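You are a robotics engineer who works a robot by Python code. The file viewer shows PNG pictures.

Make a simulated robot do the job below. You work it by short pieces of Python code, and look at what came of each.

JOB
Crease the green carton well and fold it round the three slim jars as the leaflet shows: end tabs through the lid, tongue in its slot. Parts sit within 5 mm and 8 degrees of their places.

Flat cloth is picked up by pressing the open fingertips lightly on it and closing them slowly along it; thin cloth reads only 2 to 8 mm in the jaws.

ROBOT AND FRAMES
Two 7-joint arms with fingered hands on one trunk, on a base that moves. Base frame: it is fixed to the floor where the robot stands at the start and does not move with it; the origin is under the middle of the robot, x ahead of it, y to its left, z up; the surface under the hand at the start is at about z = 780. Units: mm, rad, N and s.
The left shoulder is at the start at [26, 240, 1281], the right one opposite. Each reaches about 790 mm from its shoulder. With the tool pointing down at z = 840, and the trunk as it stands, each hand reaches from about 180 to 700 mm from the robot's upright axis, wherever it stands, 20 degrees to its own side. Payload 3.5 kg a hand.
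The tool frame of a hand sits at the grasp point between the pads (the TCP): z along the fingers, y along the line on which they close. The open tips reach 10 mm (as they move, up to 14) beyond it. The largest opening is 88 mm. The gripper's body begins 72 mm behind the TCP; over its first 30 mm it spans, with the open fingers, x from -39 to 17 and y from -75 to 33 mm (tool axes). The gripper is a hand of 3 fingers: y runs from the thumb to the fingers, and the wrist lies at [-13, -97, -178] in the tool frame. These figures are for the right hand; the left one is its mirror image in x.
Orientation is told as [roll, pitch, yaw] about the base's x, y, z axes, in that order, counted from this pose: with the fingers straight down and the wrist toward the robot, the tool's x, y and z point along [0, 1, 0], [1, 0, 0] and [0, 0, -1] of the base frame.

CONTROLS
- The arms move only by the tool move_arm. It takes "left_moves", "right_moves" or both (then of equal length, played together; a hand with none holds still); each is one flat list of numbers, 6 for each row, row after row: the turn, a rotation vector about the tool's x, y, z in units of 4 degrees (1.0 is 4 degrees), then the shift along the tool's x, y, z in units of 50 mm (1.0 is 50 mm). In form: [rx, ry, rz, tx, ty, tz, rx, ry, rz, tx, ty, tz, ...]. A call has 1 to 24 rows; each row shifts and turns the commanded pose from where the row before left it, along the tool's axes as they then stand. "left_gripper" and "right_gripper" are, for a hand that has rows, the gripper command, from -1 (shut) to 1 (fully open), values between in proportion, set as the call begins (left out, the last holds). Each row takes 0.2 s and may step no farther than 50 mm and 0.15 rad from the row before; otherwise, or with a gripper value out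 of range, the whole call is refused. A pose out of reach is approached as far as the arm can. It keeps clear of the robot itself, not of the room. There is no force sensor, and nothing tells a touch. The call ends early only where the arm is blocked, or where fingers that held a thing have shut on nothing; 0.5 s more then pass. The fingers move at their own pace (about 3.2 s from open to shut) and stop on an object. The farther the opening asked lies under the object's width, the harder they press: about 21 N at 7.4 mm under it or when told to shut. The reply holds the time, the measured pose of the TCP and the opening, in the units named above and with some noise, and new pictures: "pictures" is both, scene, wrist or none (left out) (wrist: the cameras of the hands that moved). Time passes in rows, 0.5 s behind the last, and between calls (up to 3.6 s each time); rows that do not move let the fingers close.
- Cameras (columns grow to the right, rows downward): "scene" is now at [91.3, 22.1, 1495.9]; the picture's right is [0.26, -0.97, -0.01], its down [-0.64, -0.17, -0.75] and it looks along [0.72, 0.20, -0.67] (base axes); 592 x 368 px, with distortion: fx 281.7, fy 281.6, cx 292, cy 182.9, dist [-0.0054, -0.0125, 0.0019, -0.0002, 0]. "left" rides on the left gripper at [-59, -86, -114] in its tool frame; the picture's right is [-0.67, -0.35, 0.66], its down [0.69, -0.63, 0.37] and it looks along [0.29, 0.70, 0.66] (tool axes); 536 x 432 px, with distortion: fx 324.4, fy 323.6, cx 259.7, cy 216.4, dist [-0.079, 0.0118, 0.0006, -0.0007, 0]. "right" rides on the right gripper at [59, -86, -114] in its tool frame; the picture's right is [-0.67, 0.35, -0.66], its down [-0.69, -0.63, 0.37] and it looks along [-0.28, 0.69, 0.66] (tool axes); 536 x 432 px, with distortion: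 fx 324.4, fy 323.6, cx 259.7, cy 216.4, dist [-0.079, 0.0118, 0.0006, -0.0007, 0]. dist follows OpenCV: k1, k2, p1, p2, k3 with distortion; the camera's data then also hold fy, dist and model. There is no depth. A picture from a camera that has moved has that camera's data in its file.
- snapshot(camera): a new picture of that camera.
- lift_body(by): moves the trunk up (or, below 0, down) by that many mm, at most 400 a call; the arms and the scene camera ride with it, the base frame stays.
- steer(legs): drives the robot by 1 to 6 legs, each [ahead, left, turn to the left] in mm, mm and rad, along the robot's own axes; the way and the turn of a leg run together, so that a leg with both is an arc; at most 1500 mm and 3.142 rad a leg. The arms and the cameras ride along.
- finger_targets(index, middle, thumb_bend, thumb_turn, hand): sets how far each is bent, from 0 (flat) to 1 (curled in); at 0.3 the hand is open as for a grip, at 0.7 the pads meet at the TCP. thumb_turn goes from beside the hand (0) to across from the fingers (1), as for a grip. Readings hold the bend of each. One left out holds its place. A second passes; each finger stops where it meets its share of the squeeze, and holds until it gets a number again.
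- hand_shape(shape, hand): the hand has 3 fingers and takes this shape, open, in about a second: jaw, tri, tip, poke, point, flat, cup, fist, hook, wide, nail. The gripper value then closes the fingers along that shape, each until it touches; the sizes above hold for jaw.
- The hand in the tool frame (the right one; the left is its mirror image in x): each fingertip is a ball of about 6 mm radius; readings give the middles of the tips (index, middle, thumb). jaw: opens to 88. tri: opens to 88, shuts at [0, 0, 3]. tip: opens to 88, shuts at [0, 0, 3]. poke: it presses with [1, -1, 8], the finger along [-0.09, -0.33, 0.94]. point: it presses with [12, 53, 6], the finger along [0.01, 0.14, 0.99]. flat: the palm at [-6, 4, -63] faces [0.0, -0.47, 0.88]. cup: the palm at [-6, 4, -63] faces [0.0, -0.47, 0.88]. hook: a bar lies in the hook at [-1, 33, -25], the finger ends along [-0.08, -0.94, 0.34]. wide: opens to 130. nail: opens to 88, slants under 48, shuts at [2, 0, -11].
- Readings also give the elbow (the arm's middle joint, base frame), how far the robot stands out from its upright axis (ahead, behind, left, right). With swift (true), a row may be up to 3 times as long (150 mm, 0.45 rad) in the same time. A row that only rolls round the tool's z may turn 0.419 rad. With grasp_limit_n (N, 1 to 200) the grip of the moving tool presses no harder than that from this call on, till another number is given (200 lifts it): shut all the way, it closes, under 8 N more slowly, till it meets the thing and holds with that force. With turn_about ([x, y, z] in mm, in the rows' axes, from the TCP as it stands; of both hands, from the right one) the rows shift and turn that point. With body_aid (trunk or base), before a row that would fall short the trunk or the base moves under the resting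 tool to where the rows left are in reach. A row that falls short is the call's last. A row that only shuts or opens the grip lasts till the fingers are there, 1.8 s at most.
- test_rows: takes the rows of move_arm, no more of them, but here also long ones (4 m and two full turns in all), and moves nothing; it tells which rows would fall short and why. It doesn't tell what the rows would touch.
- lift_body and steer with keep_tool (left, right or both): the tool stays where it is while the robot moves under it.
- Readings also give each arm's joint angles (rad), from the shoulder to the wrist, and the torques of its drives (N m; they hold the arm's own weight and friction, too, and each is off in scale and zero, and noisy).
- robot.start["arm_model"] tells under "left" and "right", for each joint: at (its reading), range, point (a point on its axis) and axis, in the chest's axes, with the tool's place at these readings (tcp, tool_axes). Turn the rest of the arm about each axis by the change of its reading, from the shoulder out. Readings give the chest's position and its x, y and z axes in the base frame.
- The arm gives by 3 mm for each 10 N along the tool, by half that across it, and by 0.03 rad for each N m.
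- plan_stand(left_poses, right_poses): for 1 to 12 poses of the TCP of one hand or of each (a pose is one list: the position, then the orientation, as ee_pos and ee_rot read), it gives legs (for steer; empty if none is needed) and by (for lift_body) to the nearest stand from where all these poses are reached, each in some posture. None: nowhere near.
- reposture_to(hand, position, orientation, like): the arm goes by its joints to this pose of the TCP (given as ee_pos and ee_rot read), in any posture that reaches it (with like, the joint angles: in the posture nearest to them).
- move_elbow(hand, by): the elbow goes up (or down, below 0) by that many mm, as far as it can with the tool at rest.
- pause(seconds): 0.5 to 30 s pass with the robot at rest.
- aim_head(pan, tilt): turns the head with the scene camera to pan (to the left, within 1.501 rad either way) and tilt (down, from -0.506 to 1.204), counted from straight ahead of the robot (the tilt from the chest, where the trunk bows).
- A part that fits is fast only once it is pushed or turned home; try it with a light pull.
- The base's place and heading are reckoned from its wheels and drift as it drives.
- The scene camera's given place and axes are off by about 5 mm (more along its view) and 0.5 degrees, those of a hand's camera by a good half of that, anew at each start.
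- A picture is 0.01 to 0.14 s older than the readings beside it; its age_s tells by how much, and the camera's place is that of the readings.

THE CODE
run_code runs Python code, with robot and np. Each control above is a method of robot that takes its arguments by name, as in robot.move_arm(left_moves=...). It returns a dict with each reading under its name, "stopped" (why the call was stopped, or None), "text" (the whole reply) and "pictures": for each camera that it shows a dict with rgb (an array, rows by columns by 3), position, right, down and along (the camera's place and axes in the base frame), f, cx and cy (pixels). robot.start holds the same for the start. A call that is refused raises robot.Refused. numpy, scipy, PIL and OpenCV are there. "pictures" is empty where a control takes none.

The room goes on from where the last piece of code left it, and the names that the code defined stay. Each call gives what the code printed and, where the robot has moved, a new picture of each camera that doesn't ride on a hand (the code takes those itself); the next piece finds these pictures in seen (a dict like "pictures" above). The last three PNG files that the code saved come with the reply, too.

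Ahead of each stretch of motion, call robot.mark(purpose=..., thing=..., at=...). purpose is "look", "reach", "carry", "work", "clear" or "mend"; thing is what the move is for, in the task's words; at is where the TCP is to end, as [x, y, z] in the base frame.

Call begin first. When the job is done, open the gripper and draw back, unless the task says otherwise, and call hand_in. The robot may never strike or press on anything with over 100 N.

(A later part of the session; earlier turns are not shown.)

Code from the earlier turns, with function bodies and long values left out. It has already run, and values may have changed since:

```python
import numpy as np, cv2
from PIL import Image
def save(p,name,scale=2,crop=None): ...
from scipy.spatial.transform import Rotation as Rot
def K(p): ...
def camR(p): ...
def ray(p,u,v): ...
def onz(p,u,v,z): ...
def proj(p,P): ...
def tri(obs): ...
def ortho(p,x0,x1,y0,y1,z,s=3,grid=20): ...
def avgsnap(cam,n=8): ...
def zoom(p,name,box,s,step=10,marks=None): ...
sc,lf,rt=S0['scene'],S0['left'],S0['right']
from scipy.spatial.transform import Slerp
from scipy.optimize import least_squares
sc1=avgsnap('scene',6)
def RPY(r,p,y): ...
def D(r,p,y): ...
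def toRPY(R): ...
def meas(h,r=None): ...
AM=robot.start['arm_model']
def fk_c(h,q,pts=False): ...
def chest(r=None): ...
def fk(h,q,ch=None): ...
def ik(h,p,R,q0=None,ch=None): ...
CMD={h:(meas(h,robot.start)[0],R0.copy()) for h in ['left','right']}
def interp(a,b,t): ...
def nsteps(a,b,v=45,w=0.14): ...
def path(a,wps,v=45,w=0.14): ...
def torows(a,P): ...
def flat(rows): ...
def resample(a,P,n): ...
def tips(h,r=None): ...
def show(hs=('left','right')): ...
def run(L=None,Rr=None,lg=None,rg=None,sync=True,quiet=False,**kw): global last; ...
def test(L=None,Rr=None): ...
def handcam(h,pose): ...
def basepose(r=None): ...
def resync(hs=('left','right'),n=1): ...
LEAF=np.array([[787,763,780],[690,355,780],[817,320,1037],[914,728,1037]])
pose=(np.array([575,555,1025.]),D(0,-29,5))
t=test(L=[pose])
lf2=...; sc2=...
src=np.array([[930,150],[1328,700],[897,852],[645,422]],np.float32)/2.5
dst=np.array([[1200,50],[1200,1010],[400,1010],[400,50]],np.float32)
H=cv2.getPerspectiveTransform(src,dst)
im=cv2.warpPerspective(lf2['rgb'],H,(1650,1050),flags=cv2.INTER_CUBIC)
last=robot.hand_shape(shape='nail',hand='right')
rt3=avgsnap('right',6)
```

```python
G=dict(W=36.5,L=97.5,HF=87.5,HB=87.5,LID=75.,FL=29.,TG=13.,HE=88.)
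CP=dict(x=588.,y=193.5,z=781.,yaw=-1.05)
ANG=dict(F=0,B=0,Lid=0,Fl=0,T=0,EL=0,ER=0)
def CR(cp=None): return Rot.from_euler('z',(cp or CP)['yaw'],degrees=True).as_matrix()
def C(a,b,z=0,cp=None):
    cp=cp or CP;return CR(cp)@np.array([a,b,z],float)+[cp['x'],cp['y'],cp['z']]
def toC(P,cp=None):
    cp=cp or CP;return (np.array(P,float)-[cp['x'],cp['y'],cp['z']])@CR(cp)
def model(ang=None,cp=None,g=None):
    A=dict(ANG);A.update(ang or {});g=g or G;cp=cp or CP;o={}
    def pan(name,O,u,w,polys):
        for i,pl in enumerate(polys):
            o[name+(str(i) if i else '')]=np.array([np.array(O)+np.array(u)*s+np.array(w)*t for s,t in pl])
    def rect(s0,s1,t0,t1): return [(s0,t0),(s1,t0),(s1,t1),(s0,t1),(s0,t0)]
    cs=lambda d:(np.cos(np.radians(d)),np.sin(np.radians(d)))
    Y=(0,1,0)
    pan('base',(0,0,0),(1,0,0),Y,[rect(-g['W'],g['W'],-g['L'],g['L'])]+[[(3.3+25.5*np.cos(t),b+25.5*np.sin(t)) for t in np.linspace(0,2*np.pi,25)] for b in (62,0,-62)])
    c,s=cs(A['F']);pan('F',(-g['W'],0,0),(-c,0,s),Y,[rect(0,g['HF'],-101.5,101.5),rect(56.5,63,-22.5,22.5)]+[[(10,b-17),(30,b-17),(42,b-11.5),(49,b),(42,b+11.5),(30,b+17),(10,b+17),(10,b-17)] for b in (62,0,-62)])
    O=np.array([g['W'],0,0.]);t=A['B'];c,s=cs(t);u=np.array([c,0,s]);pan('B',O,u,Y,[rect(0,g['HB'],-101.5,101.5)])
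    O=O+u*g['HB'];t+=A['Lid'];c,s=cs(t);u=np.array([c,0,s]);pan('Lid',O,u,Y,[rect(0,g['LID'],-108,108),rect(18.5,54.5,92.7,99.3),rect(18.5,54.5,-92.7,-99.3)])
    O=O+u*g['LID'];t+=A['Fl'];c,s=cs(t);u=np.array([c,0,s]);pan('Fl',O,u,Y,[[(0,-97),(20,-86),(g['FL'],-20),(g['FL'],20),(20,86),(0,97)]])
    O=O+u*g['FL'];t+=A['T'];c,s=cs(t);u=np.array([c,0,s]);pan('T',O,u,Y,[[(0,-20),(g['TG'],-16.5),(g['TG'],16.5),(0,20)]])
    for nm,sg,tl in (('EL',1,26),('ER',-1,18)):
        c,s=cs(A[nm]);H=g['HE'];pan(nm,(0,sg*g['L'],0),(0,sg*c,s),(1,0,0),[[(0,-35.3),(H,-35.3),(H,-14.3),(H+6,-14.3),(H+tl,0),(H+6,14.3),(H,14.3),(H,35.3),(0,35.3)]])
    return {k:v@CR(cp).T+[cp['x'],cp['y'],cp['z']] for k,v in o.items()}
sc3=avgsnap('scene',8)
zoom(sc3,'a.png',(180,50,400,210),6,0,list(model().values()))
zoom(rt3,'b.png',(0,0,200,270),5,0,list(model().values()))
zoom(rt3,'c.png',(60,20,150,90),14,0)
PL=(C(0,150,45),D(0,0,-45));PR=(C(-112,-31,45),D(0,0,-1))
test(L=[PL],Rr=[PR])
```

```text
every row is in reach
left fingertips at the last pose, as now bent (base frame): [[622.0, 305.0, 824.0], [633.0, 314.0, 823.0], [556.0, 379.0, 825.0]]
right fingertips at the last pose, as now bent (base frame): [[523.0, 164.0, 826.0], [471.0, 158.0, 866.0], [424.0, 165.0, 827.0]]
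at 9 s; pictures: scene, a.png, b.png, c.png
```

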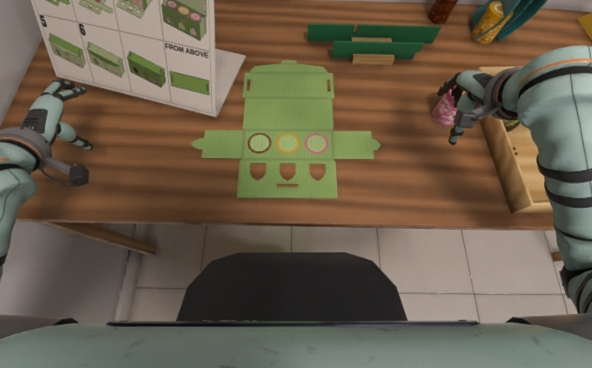

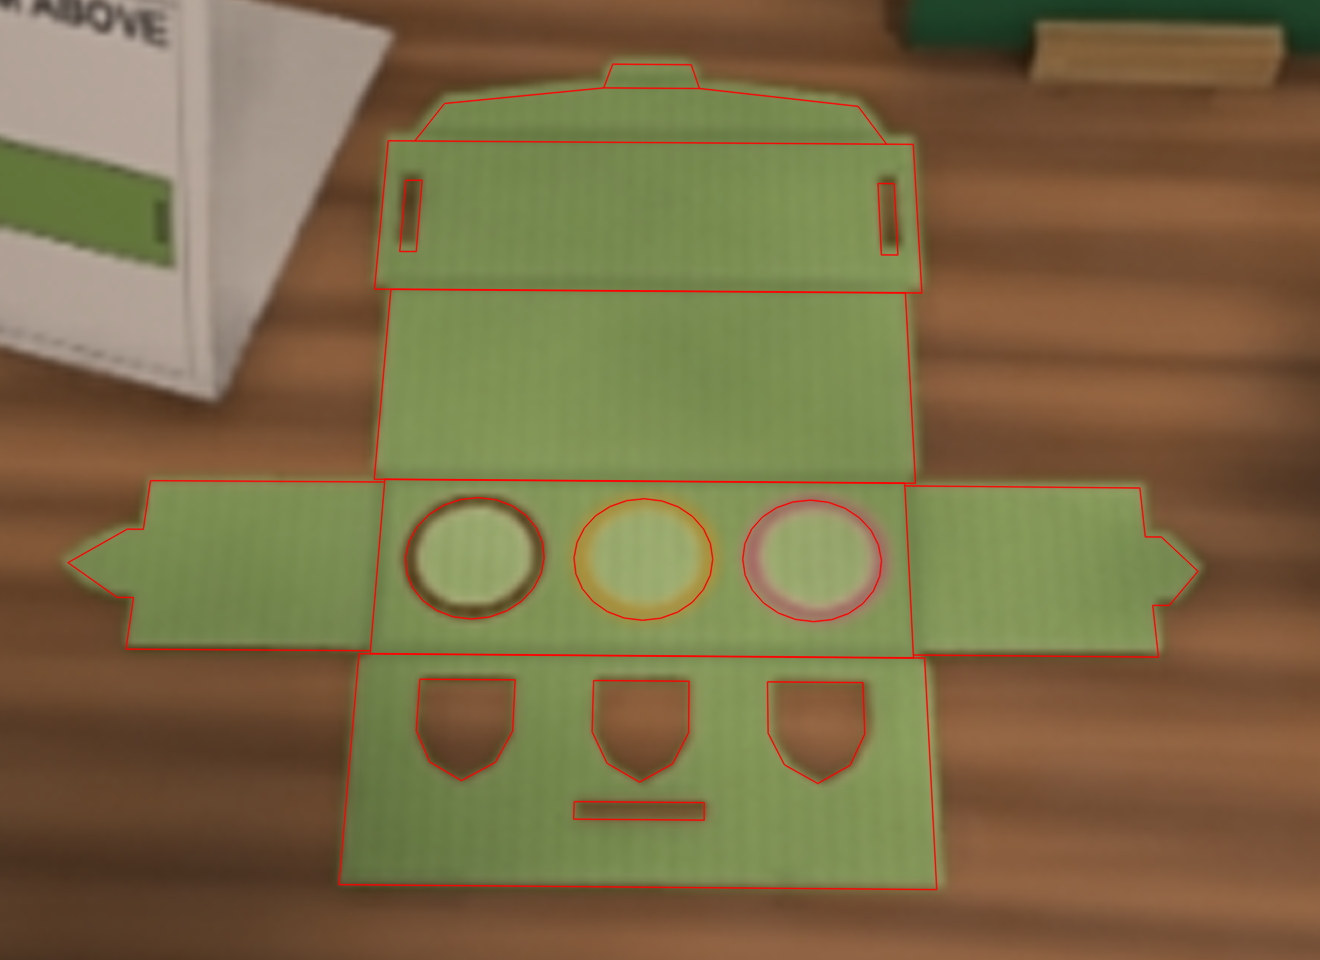

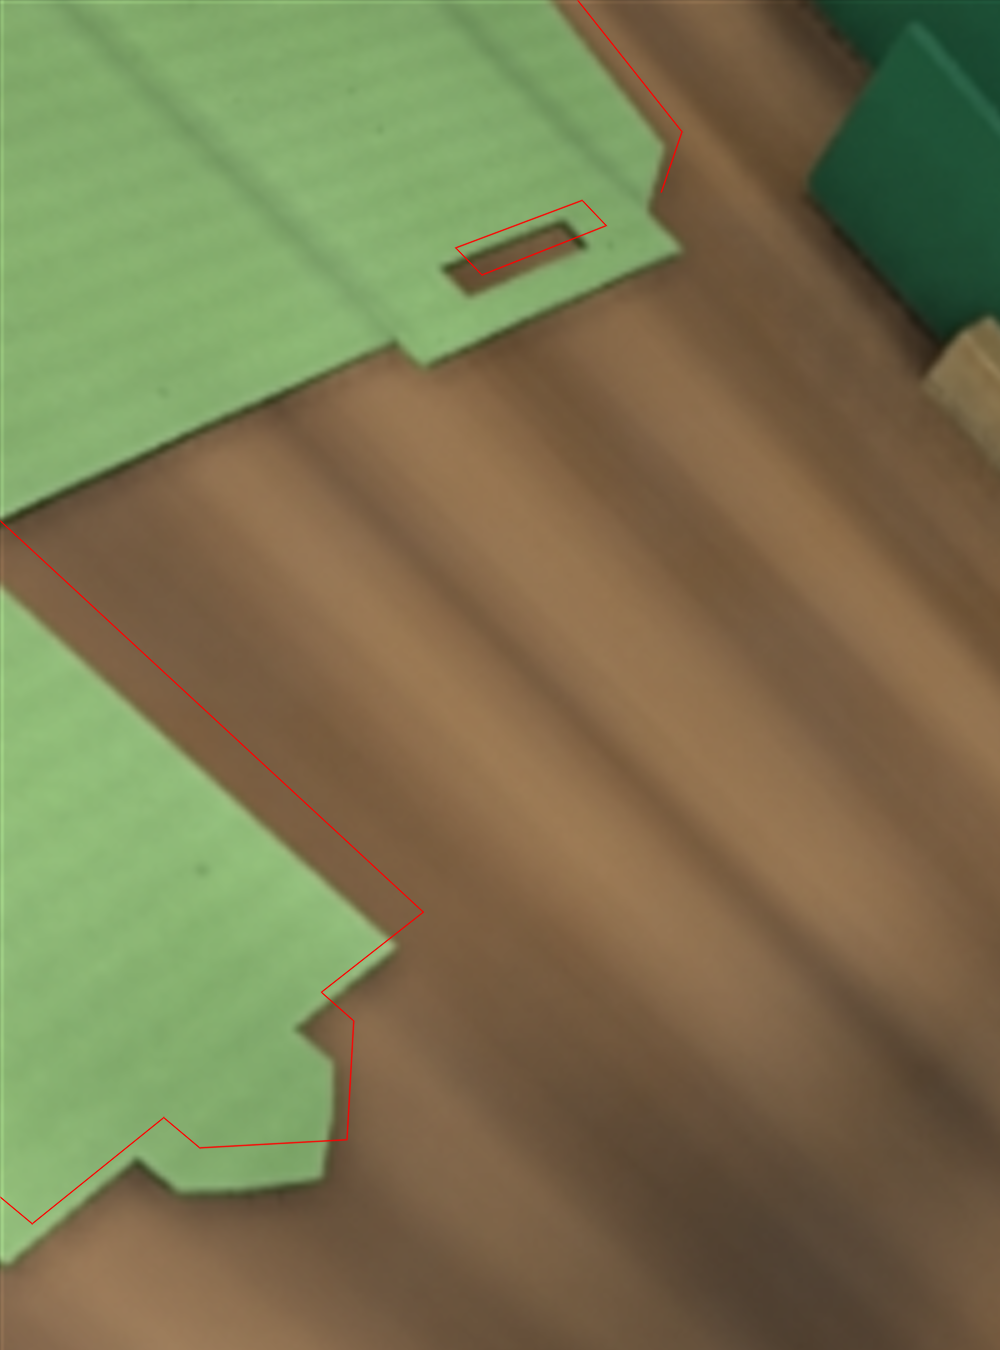

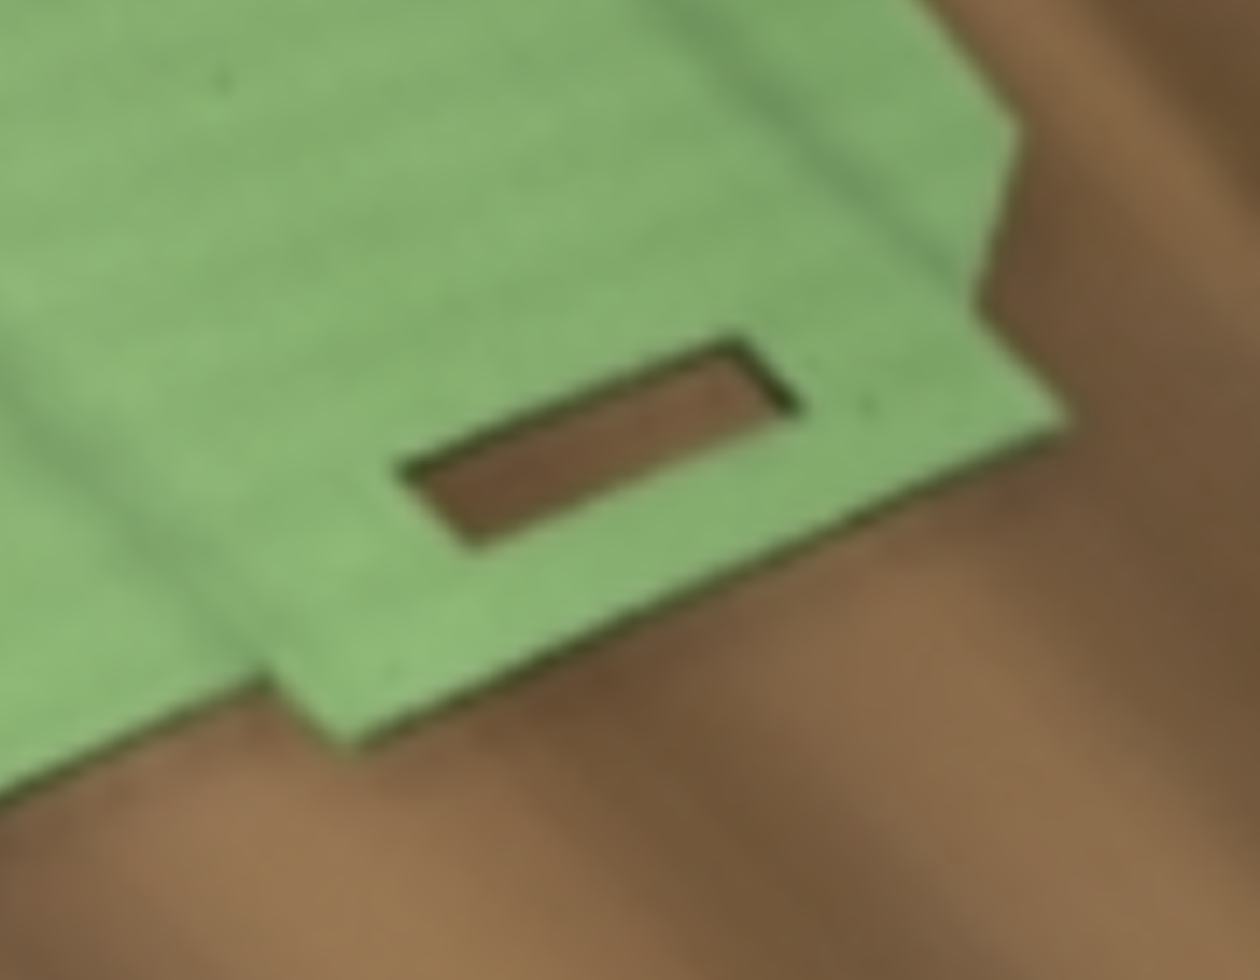

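```python
VIEWS=[('scene',sc2),('scene',sc3),('right',rt3)]
def smooth(a,wps,v=45,w=0.14):
    # cubic spline through the way poses, evenly stepped
    from scipy.interpolate import PchipInterpolator
    Q=[a]+[(np.array(p[0],float),p[1]) for p in wps]
    d=np.r_[0,np.cumsum([max(np.linalg.norm(Q[i+1][0]-Q[i][0])/v,Rot.from_matrix(Q[i][1].T@Q[i+1][1]).magnitude()/w,1e-3) for i in range(len(Q)-1)])]
    f=PchipInterpolator(d,np.array([q[0] for q in Q]));sl=Slerp(d,Rot.from_matrix([q[1] for q in Q]))
    ts=np.linspace(0,d[-1],400);Ps=f(ts);Rs=sl(np.clip(ts,0,d[-1]))
    c=np.r_[0,np.cumsum(np.maximum(np.linalg.norm(np.diff(Ps,axis=0),axis=1)/v,(Rs[:-1].inv()*Rs[1:]).magnitude()/w)+1e-9)]
    n=int(np.ceil(c[-1]));tt=np.interp(np.arange(1,n+1)*c[-1]/n,c,ts)
    return [(f(t),sl(min(t,d[-1])).as_matrix()) for t in tt]
robot.mark(purpose='reach',thing='green carton',at=list(PR[0]))
run(L=smooth(CMD['left'],[((560,440,870),D(0,-12,-22)),PL],35),Rr=smooth(CMD['right'],[((505,70,880),D(0,0,-1)),PR],35),lg=0.18,rg=0.0)
print(last['left_fingertips'],last['right_fingertips'],last['right_bend'])
lf4=avgsnap('left',6);rt4=avgsnap('right',6)
def tipmarks(h): return [[t] for t in tips(h)]
zoom(lf4,'a.png',(0,0,536,432),2.5,0,list(model().values())+tipmarks('left'))
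zoom(rt4,'b.png',(0,0,536,432),2.5,0,list(model().values())+tipmarks('right'));
```

```text
left pos [593.  342.6 823.1] err [ 2.25 -0.87 -2.9 ] rpy [  0.2  -0.2 -44.6] rerr 0.53 open 53.8 
   q [0.473, 0.827, -0.515, 2.096, 1.225, -1.388, 0.518] tau [10.61, 5.51, 3.47, 2.58, 0.03, 0.25, 0.03] elbow [335.6, 623.4, 949.7]
right pos [475.3 163.7 826.2] err [-0.15 -0.86  0.2 ] rpy [ 0.1 -0.3 -0.7] rerr 0.43 open 44.0 
   q [0.195, 0.03, -0.864, 2.272, 0.372, -2.307, 1.553] tau [3.79, -3.66, 0.38, 4.0, -0.22, 0.09, -0.02] elbow [237.9, -40.0, 842.4]
[[-4.5, 32.1, 4.0], [9.1, 32.4, 2.5], [-1.0, -31.9, 3.1]] [[0.1, 27.9, -10.6], [-7.9, -3.1, -38.5], [1.2, -28.8, -10.8]] [0.57, 0.93, 0.38, 1.0]
at 12 s; pictures: scene, a.png, b.png
```

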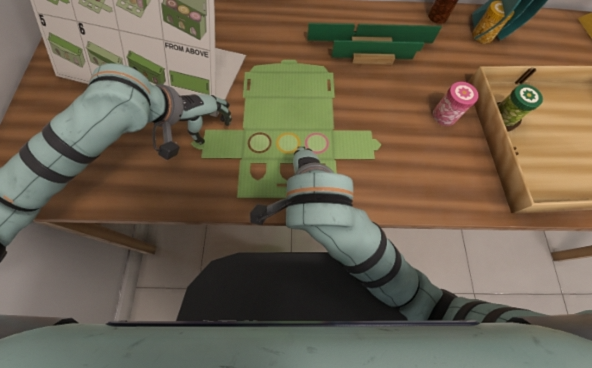

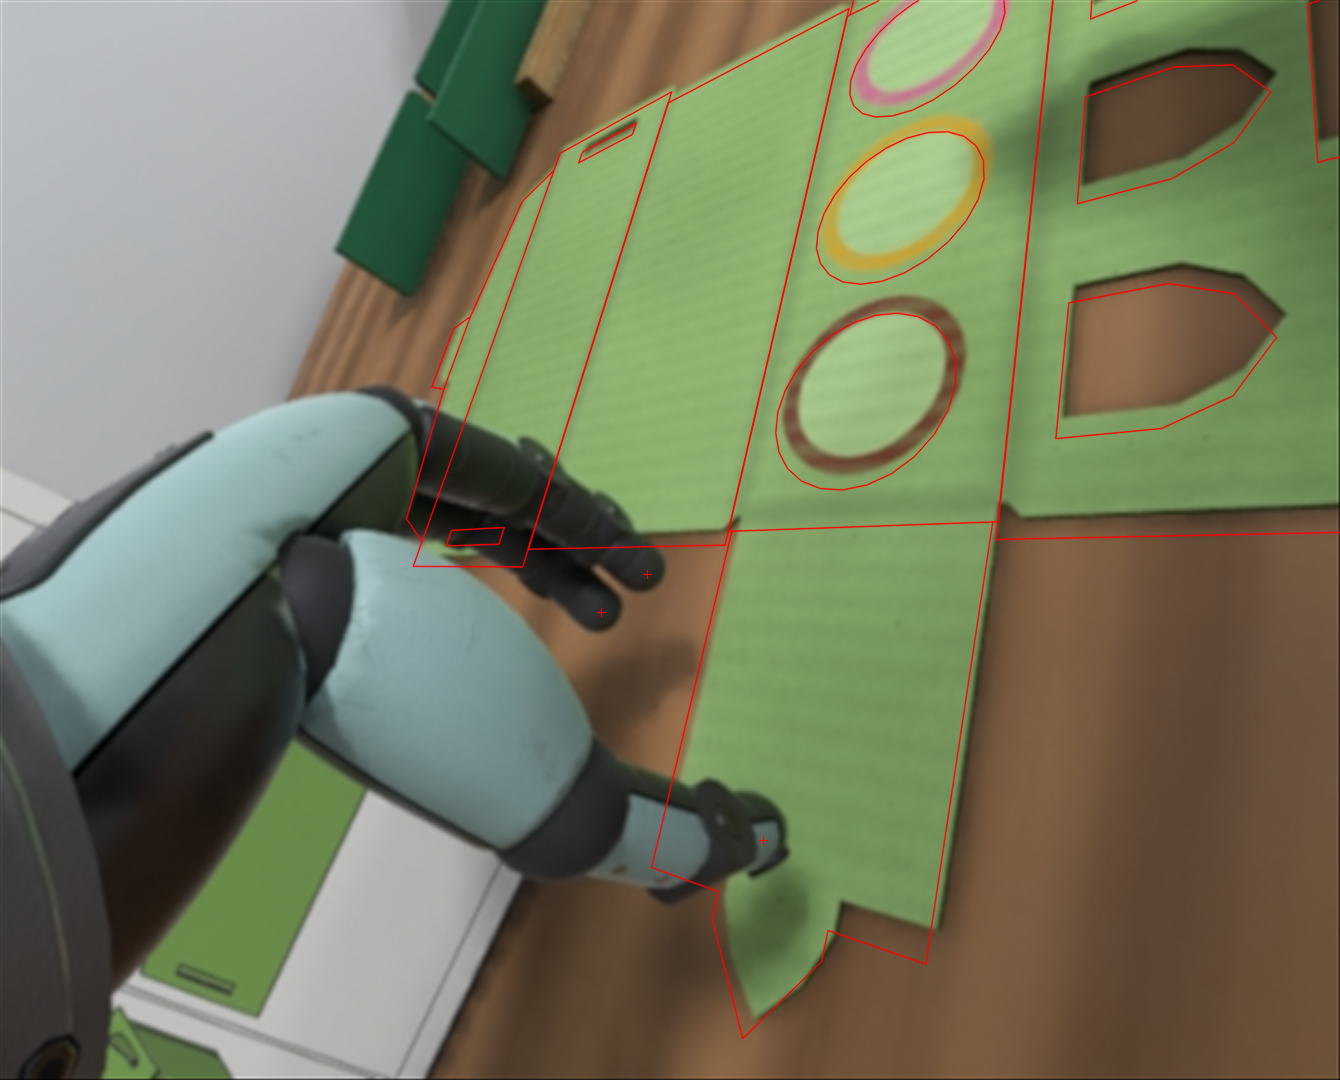

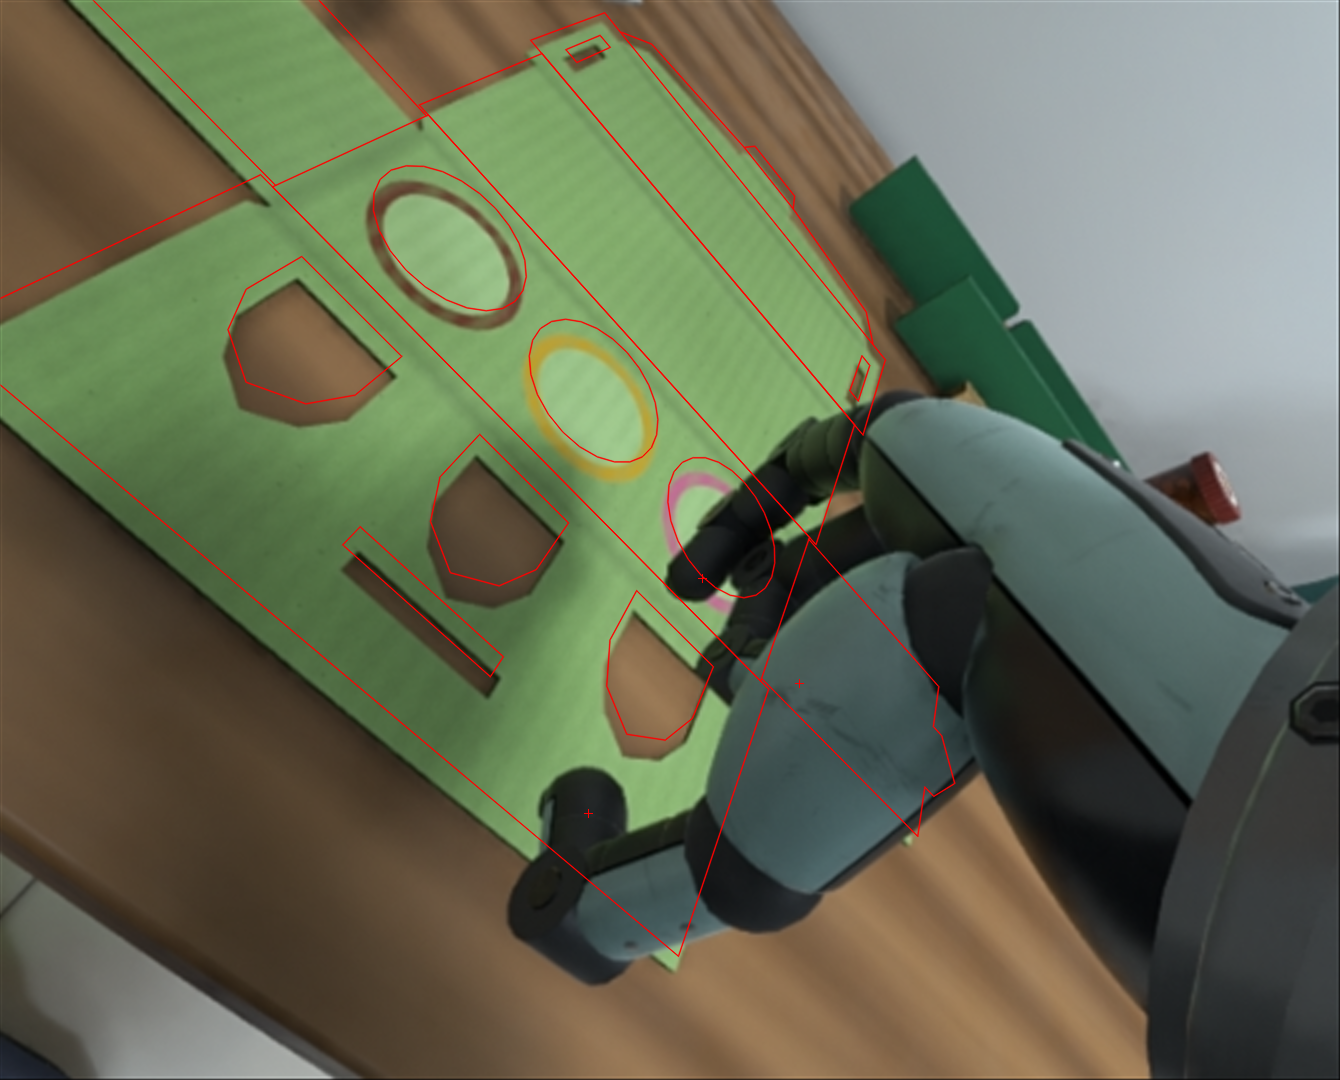

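```python
def avgsnap(cam,n=6):
    ps=[robot.snapshot(camera=cam)['pictures'][cam] for i in range(n)]
    p=dict(ps[-1]);p['rgb']=np.clip(np.mean([q['rgb'] for q in ps],0)+.5,0,255).astype(np.uint8)
    for k in ['position','right','down','along']:p[k]=np.mean([q[k] for q in ps],0)
    p['sd']=np.std([q['position'] for q in ps],0);p['cam']=cam
    return p
sc4=avgsnap('scene');lf4=avgsnap('left');rt4=avgsnap('right');print(sc4['sd'],lf4['sd'])
V=[('scene',sc,0),('scene',sc1,0),('left',lf,0),('right',rt,0),('scene',sc2,1),('scene',sc3,1),('right',rt3,1),('left',lf4,1),('right',rt4,1)]
def corr(p,c):
    q=dict(p);M=camR(p);q['position']=p['position']+M@c[:3];M=M@Rot.from_rotvec(np.radians(c[3:6])).as_matrix()
    q['right'],q['down'],q['along']=M.T;return q
gn=dict(aF=-124,bF=101.5,bB=101.5,bLid=108,aE=35.3,bEL=185.5,bER=185.5,s0=-93,s1=-99.5,sb=22.5,w0=-46.5,wb=17,wc=62,l0=142.5,l1=178.5,lb0=92.7,lb1=99.3,aT=241,tb=14.3,f0=219,f1=228,aL1=199)
def edges(g):
    E=[((g['aF'],-95),(g['aF'],95),(-1,0),14),((g['s0'],-18),(g['s0'],18),(-1,0),4),((g['s1'],-18),(g['s1'],18),(1,0),4),((g['aT'],-10),(g['aT'],10),(1,0),3)]
    for s in (1,-1):
        be=g['bEL'] if s>0 else g['bER']
        E+=[((-118,s*g['bF']),(-48,s*g['bF']),(0,s),7),((48,s*g['bB']),(115,s*g['bB']),(0,s),7),((132,s*g['bLid']),(192,s*g['bLid']),(0,s),6),
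            ((g['aE'],s*110),(g['aE'],s*178),(1,0),7),((-g['aE'],s*110),(-g['aE'],s*178),(-1,0),7),((21,s*be),(29,s*be),(0,s),3),((-21,s*be),(-29,s*be),(0,s),3),
            ((148,s*g['lb0']),(172,s*g['lb0']),(0,s),3),((148,s*g['lb1']),(172,s*g['lb1']),(0,-s),3),((g['f0']+1.4,s*76),(g['f1']-1.4,s*30),(1,0),5),
            ((g['l0'],s*95.9),(g['l0'],s*96.1),(1,0),1),((g['l1'],s*95.9),(g['l1'],s*96.1),(-1,0),1),((g['aL1'],s*102),(g['aL1'],s*103),(1,0),1),((-96,s*g['sb']),(-96.5,s*g['sb']),(0,-s),1)]
    for c in (g['wc'],0,-g['wc']):
        E+=[((g['w0'],c-11),(g['w0'],c+11),(-1,0),3),((-52,c+g['wb']),(-62,c+g['wb']),(0,-1),2),((-52,c-g['wb']),(-62,c-g['wb']),(0,1),2)]
    P=[];T=[];N=[]
    for a,b,n,k in E:
        a=np.array(a,float);b=np.array(b,float)
        for t in np.linspace(0,1,k):P.append(a+(b-a)*t);T.append((b-a)/np.linalg.norm(b-a));N.append(n)
    z=lambda A:np.c_[np.array(A,float),np.zeros(len(A))]
    return z(P),z(T),z(N)
gk=list(gn);cams=['scene','left','right']
def unpack(x):
    g=dict(zip(gk,x[:len(gk)]));i=len(gk)
    cps=[dict(x=x[i],y=x[i+1],yaw=x[i+2],z=x[i+6]),dict(x=x[i+3],y=x[i+4],yaw=x[i+5],z=x[i+6])];i+=7
    cc={c:x[i+6*j:i+6*j+6] for j,c in enumerate(cams)};i+=18
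    return g,cps,cc,x[i:].reshape(-1,6)
x0=np.r_[list(gn.values()),586,194.5,-1.05,585,191.5,-1.05,781,np.zeros(18+6*len(V))]
sg=np.r_[np.full(len(gk),3.),10,10,2,10,10,2,5,[4,4,6,.4,.4,.4],[2.5,2.5,3.5,.25,.25,.25]*2,[.4,.4,.4,.07,.07,.07]*len(V)]
def samp(im,pts): return cv2.remap(im,pts[...,0].astype(np.float32),pts[...,1].astype(np.float32),cv2.INTER_LINEAR)
def detect(x,rng_mm):
    g,cps,cc,pp=unpack(x);P,T,N=edges(g);obs=[]
    for j,(c,p,e) in enumerate(V):
        q=corr(p,cc[c]+pp[j]);cp=cps[e];W=lambda A:A@CR(cp).T+[cp['x'],cp['y'],cp['z']]
        u=proj(q,W(P));t=proj(q,W(P+T))-u;n0=proj(q,W(P+N))-u
        im=p['rgb'].astype(np.float32);o=[]
        for i in range(len(P)):
            if not(4<u[i,0]<im.shape[1]-5 and 4<u[i,1]<im.shape[0]-5):continue
            n=np.array([t[i,1],-t[i,0]]);n/=np.linalg.norm(n);n*=np.sign(n@n0[i]);sc_=abs(n@n0[i])
            R_=max(1.5,rng_mm*sc_);s=np.arange(-R_-3,R_+3.01,.2);col=samp(im,(u[i]+s[:,None]*n)[None])[0]
            f=1.6*col[:,1]-0.6*col[:,0];d=f[:-6]-f[6:];d[:12]=0;d[-12:]=0;k=int(np.argmax(d))+3
            if k<=15 or k>=len(s)-16:continue
            a=col[k-12];b=col[min(k+15,len(s)-1)]
            if a[1]-a[0]>10 and a[1]-a[2]>30 and b[0]-b[1]>0 and b[0]-b[2]>15: o.append((i,u[i]+s[k]*n,n))
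        obs.append((np.array([a[0] for a in o],int),np.array([a[1] for a in o]).reshape(-1,2),np.array([a[2] for a in o]).reshape(-1,2)))
    return obs
TIPOBS=[(7,tips('left')[0],(256,226)),(7,tips('left')[1],(238.8,242.4)),(8,tips('right')[0],(277.2,230))]
def res(x,obs):
    g,cps,cc,pp=unpack(x);P,_,_=edges(g);r=[(x-x0)/sg]
    for j,(c,p,e) in enumerate(V):
        q=corr(p,cc[c]+pp[j]);cp=cps[e];I,U,Nn=obs[j]
        if len(I):
            d=((proj(q,P[I]@CR(cp).T+[cp['x'],cp['y'],cp['z']])-U)*Nn).sum(1)/0.6
            r.append(np.sign(d)*np.sqrt(2*(np.sqrt(1+d*d)-1)))
        for jj,X,uv in TIPOBS:
            if jj==j:r.append((proj(q,X)[0]-uv)/2.5)
    return np.concatenate(r)
x=x0.copy()
for rg in (6,3,1.5):
    obs=detect(x,rg);s=least_squares(res,x,args=(obs,),x_scale=sg,max_nfev=15);x=s.x;print([len(o[0]) for o in obs],s.cost)
g,cps,CC,pp=unpack(x);print({k:round(v,1) for k,v in g.items()});print(cps);print(CC);print(pp)
cov=np.linalg.inv(s.jac.T@s.jac);print(np.sqrt(np.diag(cov))[len(gk):len(gk)+7])
```

```text
[0. 0. 0.] [0. 0. 0.]
[69, 62, 115, 5, 119, 119, 34, 62, 80] 41.50227171880267
[70, 82, 113, 5, 134, 147, 37, 65, 100] 44.886434594383225
[71, 82, 115, 5, 135, 147, 37, 65, 99] 44.84147746658423
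{'aF': np.float64(-123.1), 'bF': np.float64(101.4), 'bB': np.float64(101.4), 'bLid': np.float64(107.5), 'aE': np.float64(34.8), 'bEL': np.float64(184.3), 'bER': np.float64(184.2), 's0': np.float64(-92.4), 's1': np.float64(-99.1), 'sb': np.float64(22.4), 'w0': np.float64(-46.2), 'wb': np.float64(16.9), 'wc': np.float64(62.2), 'l0': np.float64(143.4), 'l1': np.float64(178.3), 'lb0': np.float64(92.2), 'lb1': np.float64(99.4), 'aT': np.float64(239.6), 'tb': np.float64(14.3), 'f0': np.float64(219.0), 'f1': np.float64(228.1), 'aL1': np.float64(199.0)}
[{'x': np.float64(584.2642334499609), 'y': np.float64(193.18029575548763), 'yaw': np.float64(-1.2655976013480688), 'z': np.float64(780.8015470570243)}, {'x': np.float64(583.3168476937554), 'y': np.float64(189.53329175702055), 'yaw': np.float64(-1.0859595263825257), 'z': np.float64(780.8015470570243)}]
{'scene': array([ 0.06,  3.71,  6.03, -0.07,  0.25,  0.16]), 'left': array([ 2.1 ,  0.64, -2.77,  0.07, -0.03,  0.15]), 'right': array([ 0.93, -1.44, -2.06, -0.37,  0.33, -0.03])}
[[-0.03 -0.03 -0.01  0.01 -0.    0.02]
 [-0.05  0.09 -0.02 -0.02 -0.02  0.  ]
 [ 0.03 -0.15  0.15  0.01 -0.02 -0.02]
 [-0.09  0.09 -0.02 -0.02 -0.02 -0.02]
 [ 0.05 -0.04  0.06  0.01  0.02 -0.01]
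 [ 0.03  0.02 -0.   -0.01  0.01 -0.01]
 [ 0.29 -0.21  0.28 -0.    0.05  0.02]
 [ 0.03  0.17 -0.18 -0.01  0.01  0.04]
 [-0.18  0.09 -0.29 -0.01 -0.01  0.  ]]
[1.43 0.92 0.14 1.12 0.77 0.11 1.2 ]
at 12 s; pictures: none, as the robot has not moved
```

```python
CP.update({k:float(v) for k,v in cps[1].items()});G.update(W=36.2,L=96.3,HF=87,HB=87.6,LID=74.6,FL=29,TG=12.5,HE=88)
def snap(cam,n=5): return corr(avgsnap(cam,n),CC[cam])
last=robot.pause(seconds=0.5) if False else last
resync()
def tippose(h,i,P,R,tip=None):
    t=np.array(last[h+'_fingertips'][i] if tip is None else tip,float);return (np.array(P,float)-R@t,R)
RL=D(0,0,-46);RF=D(0,-6,-1.1)
PL=(C(-1,150,7),RL)
PR=tippose('right',2,C(-140,-31,5.5),RF)
robot.mark(purpose='reach',thing='green carton',at=list(PR[0]))
Lp=path(CMD['left'],[(PL[0]+[0,0,8],RL,14),(PL[0],RL,3)]);Rp=path(CMD['right'],[(PR[0]+[0,0,8],RF,16),(PR[0],RF,3)])
run(L=Lp,Rr=Rp)
print(toC(tips('left')),toC(tips('right')),last['left_fingertips'],last['right_fingertips'])
lf5=snap('left');rt5=snap('right')
zoom(lf5,'a.png',(0,0,536,432),2.5,0,list(model().values())+tipmarks('left'))
zoom(rt5,'b.png',(130,220,330,420),6,0,tipmarks('right'));
```

```text
left pos [584.1 340.1 791.6] err [-1.06  0.57  3.8 ] rpy [ -0.3  -0.1 -45.9] rerr 0.33 open 53.6 
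   q [0.417, 0.796, -0.543, 2.047, 1.166, -1.306, 0.426] tau [7.94, 4.93, 1.97, 1.38, 0.26, -0.13, -0.06] elbow [321.7, 620.9, 936.3]
right pos [470.9 159.6 780.3] err [-1.6   0.18  1.73] rpy [ 0.1 -5.8 -1.4] rerr 0.35 open 44.0 
   q [0.22, 0.225, -1.014, 2.197, 0.206, -2.059, 1.677] tau [4.1, -1.63, 1.53, 4.43, -0.23, 0.09, -0.01] elbow [243.7, -98.3, 845.9]
[[ 17.52 124.72   6.89]
 [ 27.32 134.16   8.32]
 [-25.41 172.31   7.64]] [[ -85.14  -32.1    12.86]
 [-118.83  -39.96   37.48]
 [-141.57  -30.72    7.34]] [[-4.5, 32.1, 4.0], [9.1, 32.4, 2.5], [-1.0, -31.9, 3.1]] [[0.1, 27.9, -10.6], [-7.9, -3.1, -38.5], [1.2, -28.8, -10.8]]
at 14 s; pictures: scene, a.png, b.png
```

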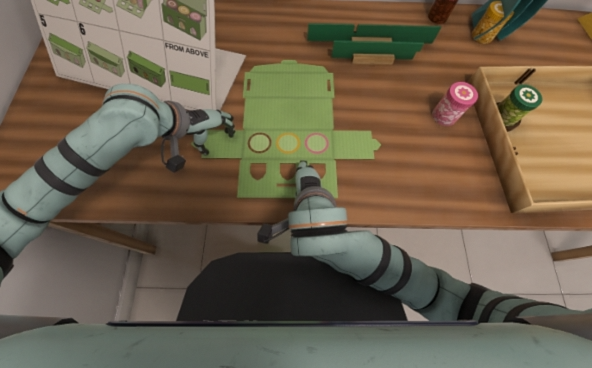

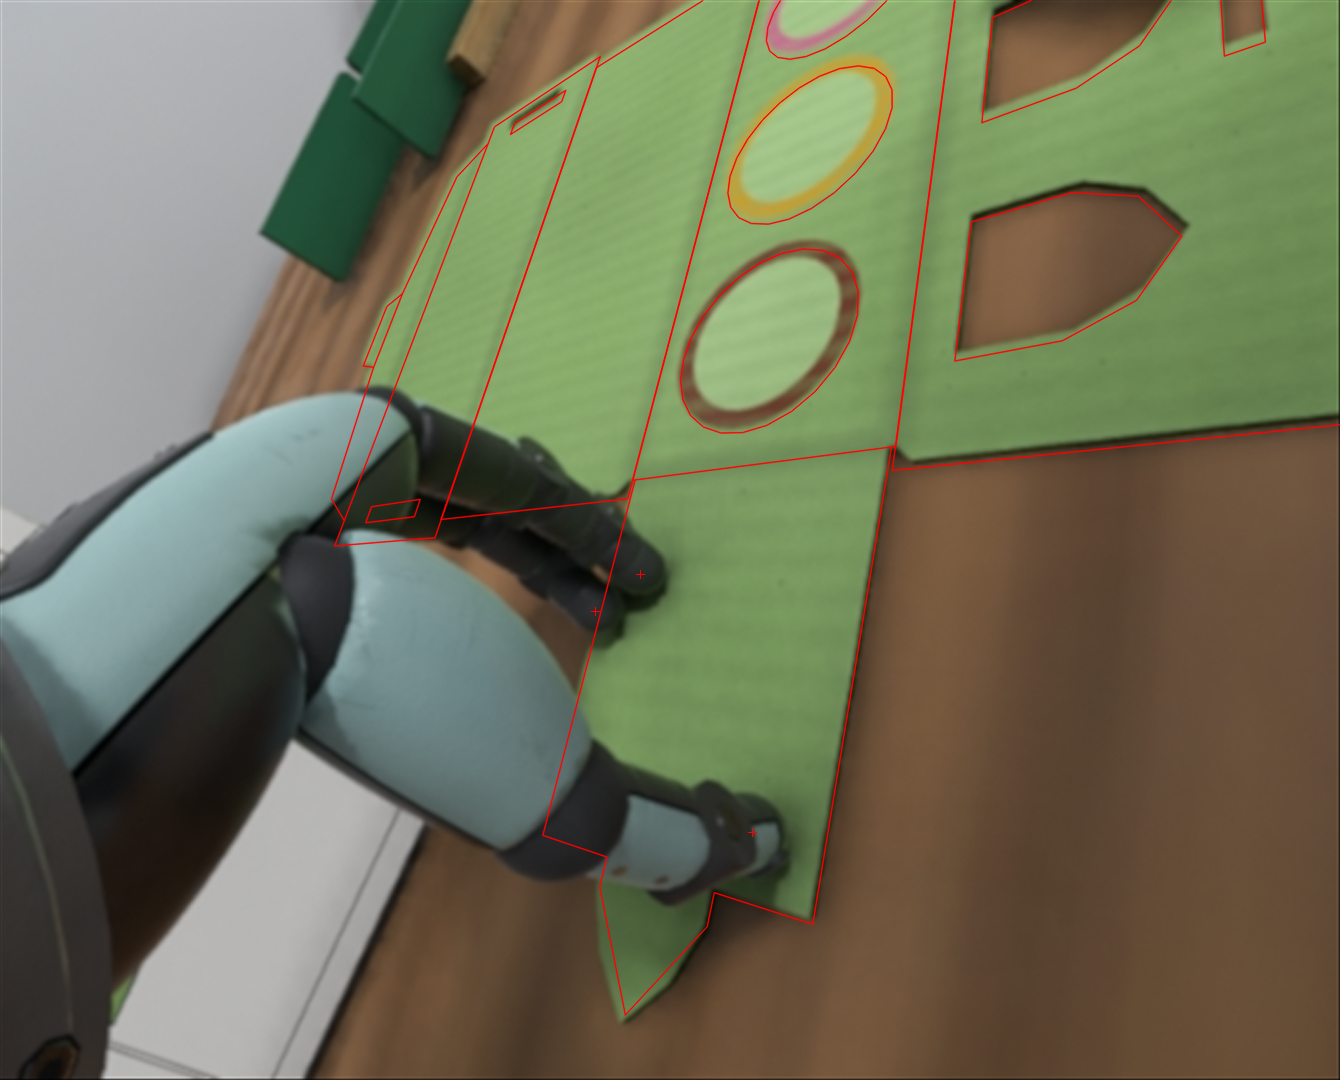

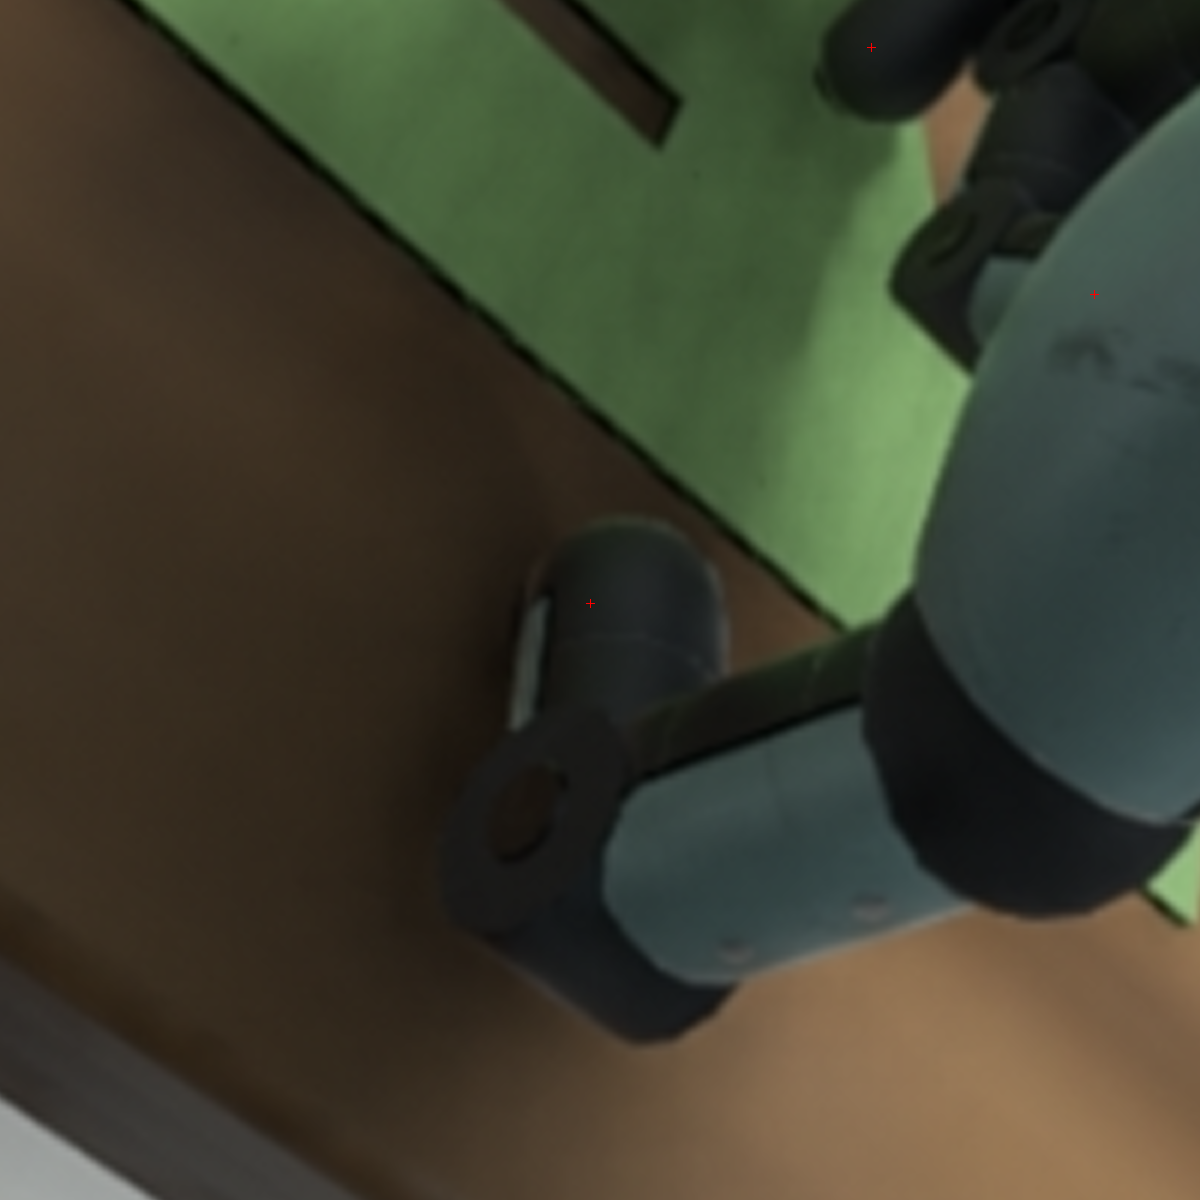

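```python
def jac(h,r,P):
    m=AM[h];q=r[h+'_joint angles'];c,Rc=chest(r);R=np.eye(3);t=np.zeros(3);J=[]
    for i in range(7):
        a=np.array(m['axis'][i]);a=a/np.linalg.norm(a);p=np.array(m['point'][i])
        J.append(np.cross(Rc@R@a,(P-(Rc@(R@p+t)+c))/1000))
        Ri=cv2.Rodrigues(a*(q[i]-m['at'][i]))[0];t=t+R@(p-Ri@p);R=R@Ri
    return np.array(J)
def dforce(h,r0,r1=None,i=None):
    r1=r1 or last;P=meas(h,r1)[0] if i is None else tips(h,r1)[i]
    J=jac(h,r1,P);d=np.array(r1[h+'_joint torques'])-r0[h+'_joint torques'];w=1/np.array([.6,.6,.4,.35,.04,.04,.03])
    F=np.linalg.lstsq(np.r_[J*w[:,None],np.eye(3)/10],np.r_[-d*w,0,0,0],rcond=None)[0];return F
rfree=last
PR=tippose('right',2,C(-137,-31,2.5),RF)
run(Rr=path(CMD['right'],[PR],2.5))
print(toC(tips('right')),dforce('right',rfree,i=2),last['chest position'],last['chest axes'])
```

```text
right pos [474.9 159.7 778.4] err [-0.6   0.34  2.83] rpy [-0.1 -5.7 -1.4] rerr 0.44 open 44.0 
   q [0.227, 0.227, -1.009, 2.187, 0.209, -2.047, 1.676] tau [3.42, -2.13, 1.54, 3.58, -0.13, 0.07, 0.0] elbow [245.4, -97.3, 846.8]
[[ -81.12  -31.91   10.9 ]
 [-114.76  -39.71   35.61]
 [-137.94  -31.42    5.36]] [-0.4  -0.07  2.17] [166.6, 186.9, 1147.3] [[0.9899, -0.011, -0.1411], [0.0111, 0.9999, -0.0006], [0.1411, -0.0009, 0.99]]
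at 14 s; pictures: scene
```

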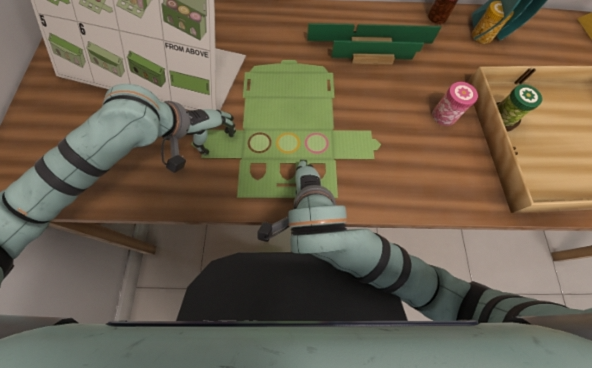

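```python
PR=tippose('right',2,C(-125,-31,2.3),RF)
robot.mark(purpose='work',thing='green carton: crease the front wall',at=list(PR[0]))
run(Rr=path(CMD['right'],[PR],3))
print(toC(tips('right')),dforce('right',rfree,i=2))
lf5=snap('left');rt5=snap('right')
zoom(lf5,'a.png',(0,0,536,432),2.5,0,list(model().values()))
zoom(rt5,'b.png',(130,220,330,420),6,0,tipmarks('right'));
```

```text
right pos [487.6 159.7 778. ] err [-0.3  -0.33  2.49] rpy [ 0.1 -5.7 -1.4] rerr 0.43 open 43.7 
   q [0.251, 0.22, -0.979, 2.161, 0.23, -2.03, 1.656] tau [4.5, -1.51, 2.23, 3.46, -0.32, 0.1, -0.01] elbow [256.6, -92.7, 847.4]
[[ -68.42  -31.69   10.5 ]
 [-102.06  -39.55   35.2 ]
 [-125.25  -31.2     4.96]] [-2.24 -0.28  2.74]
at 16 s; pictures: scene, a.png, b.png
```

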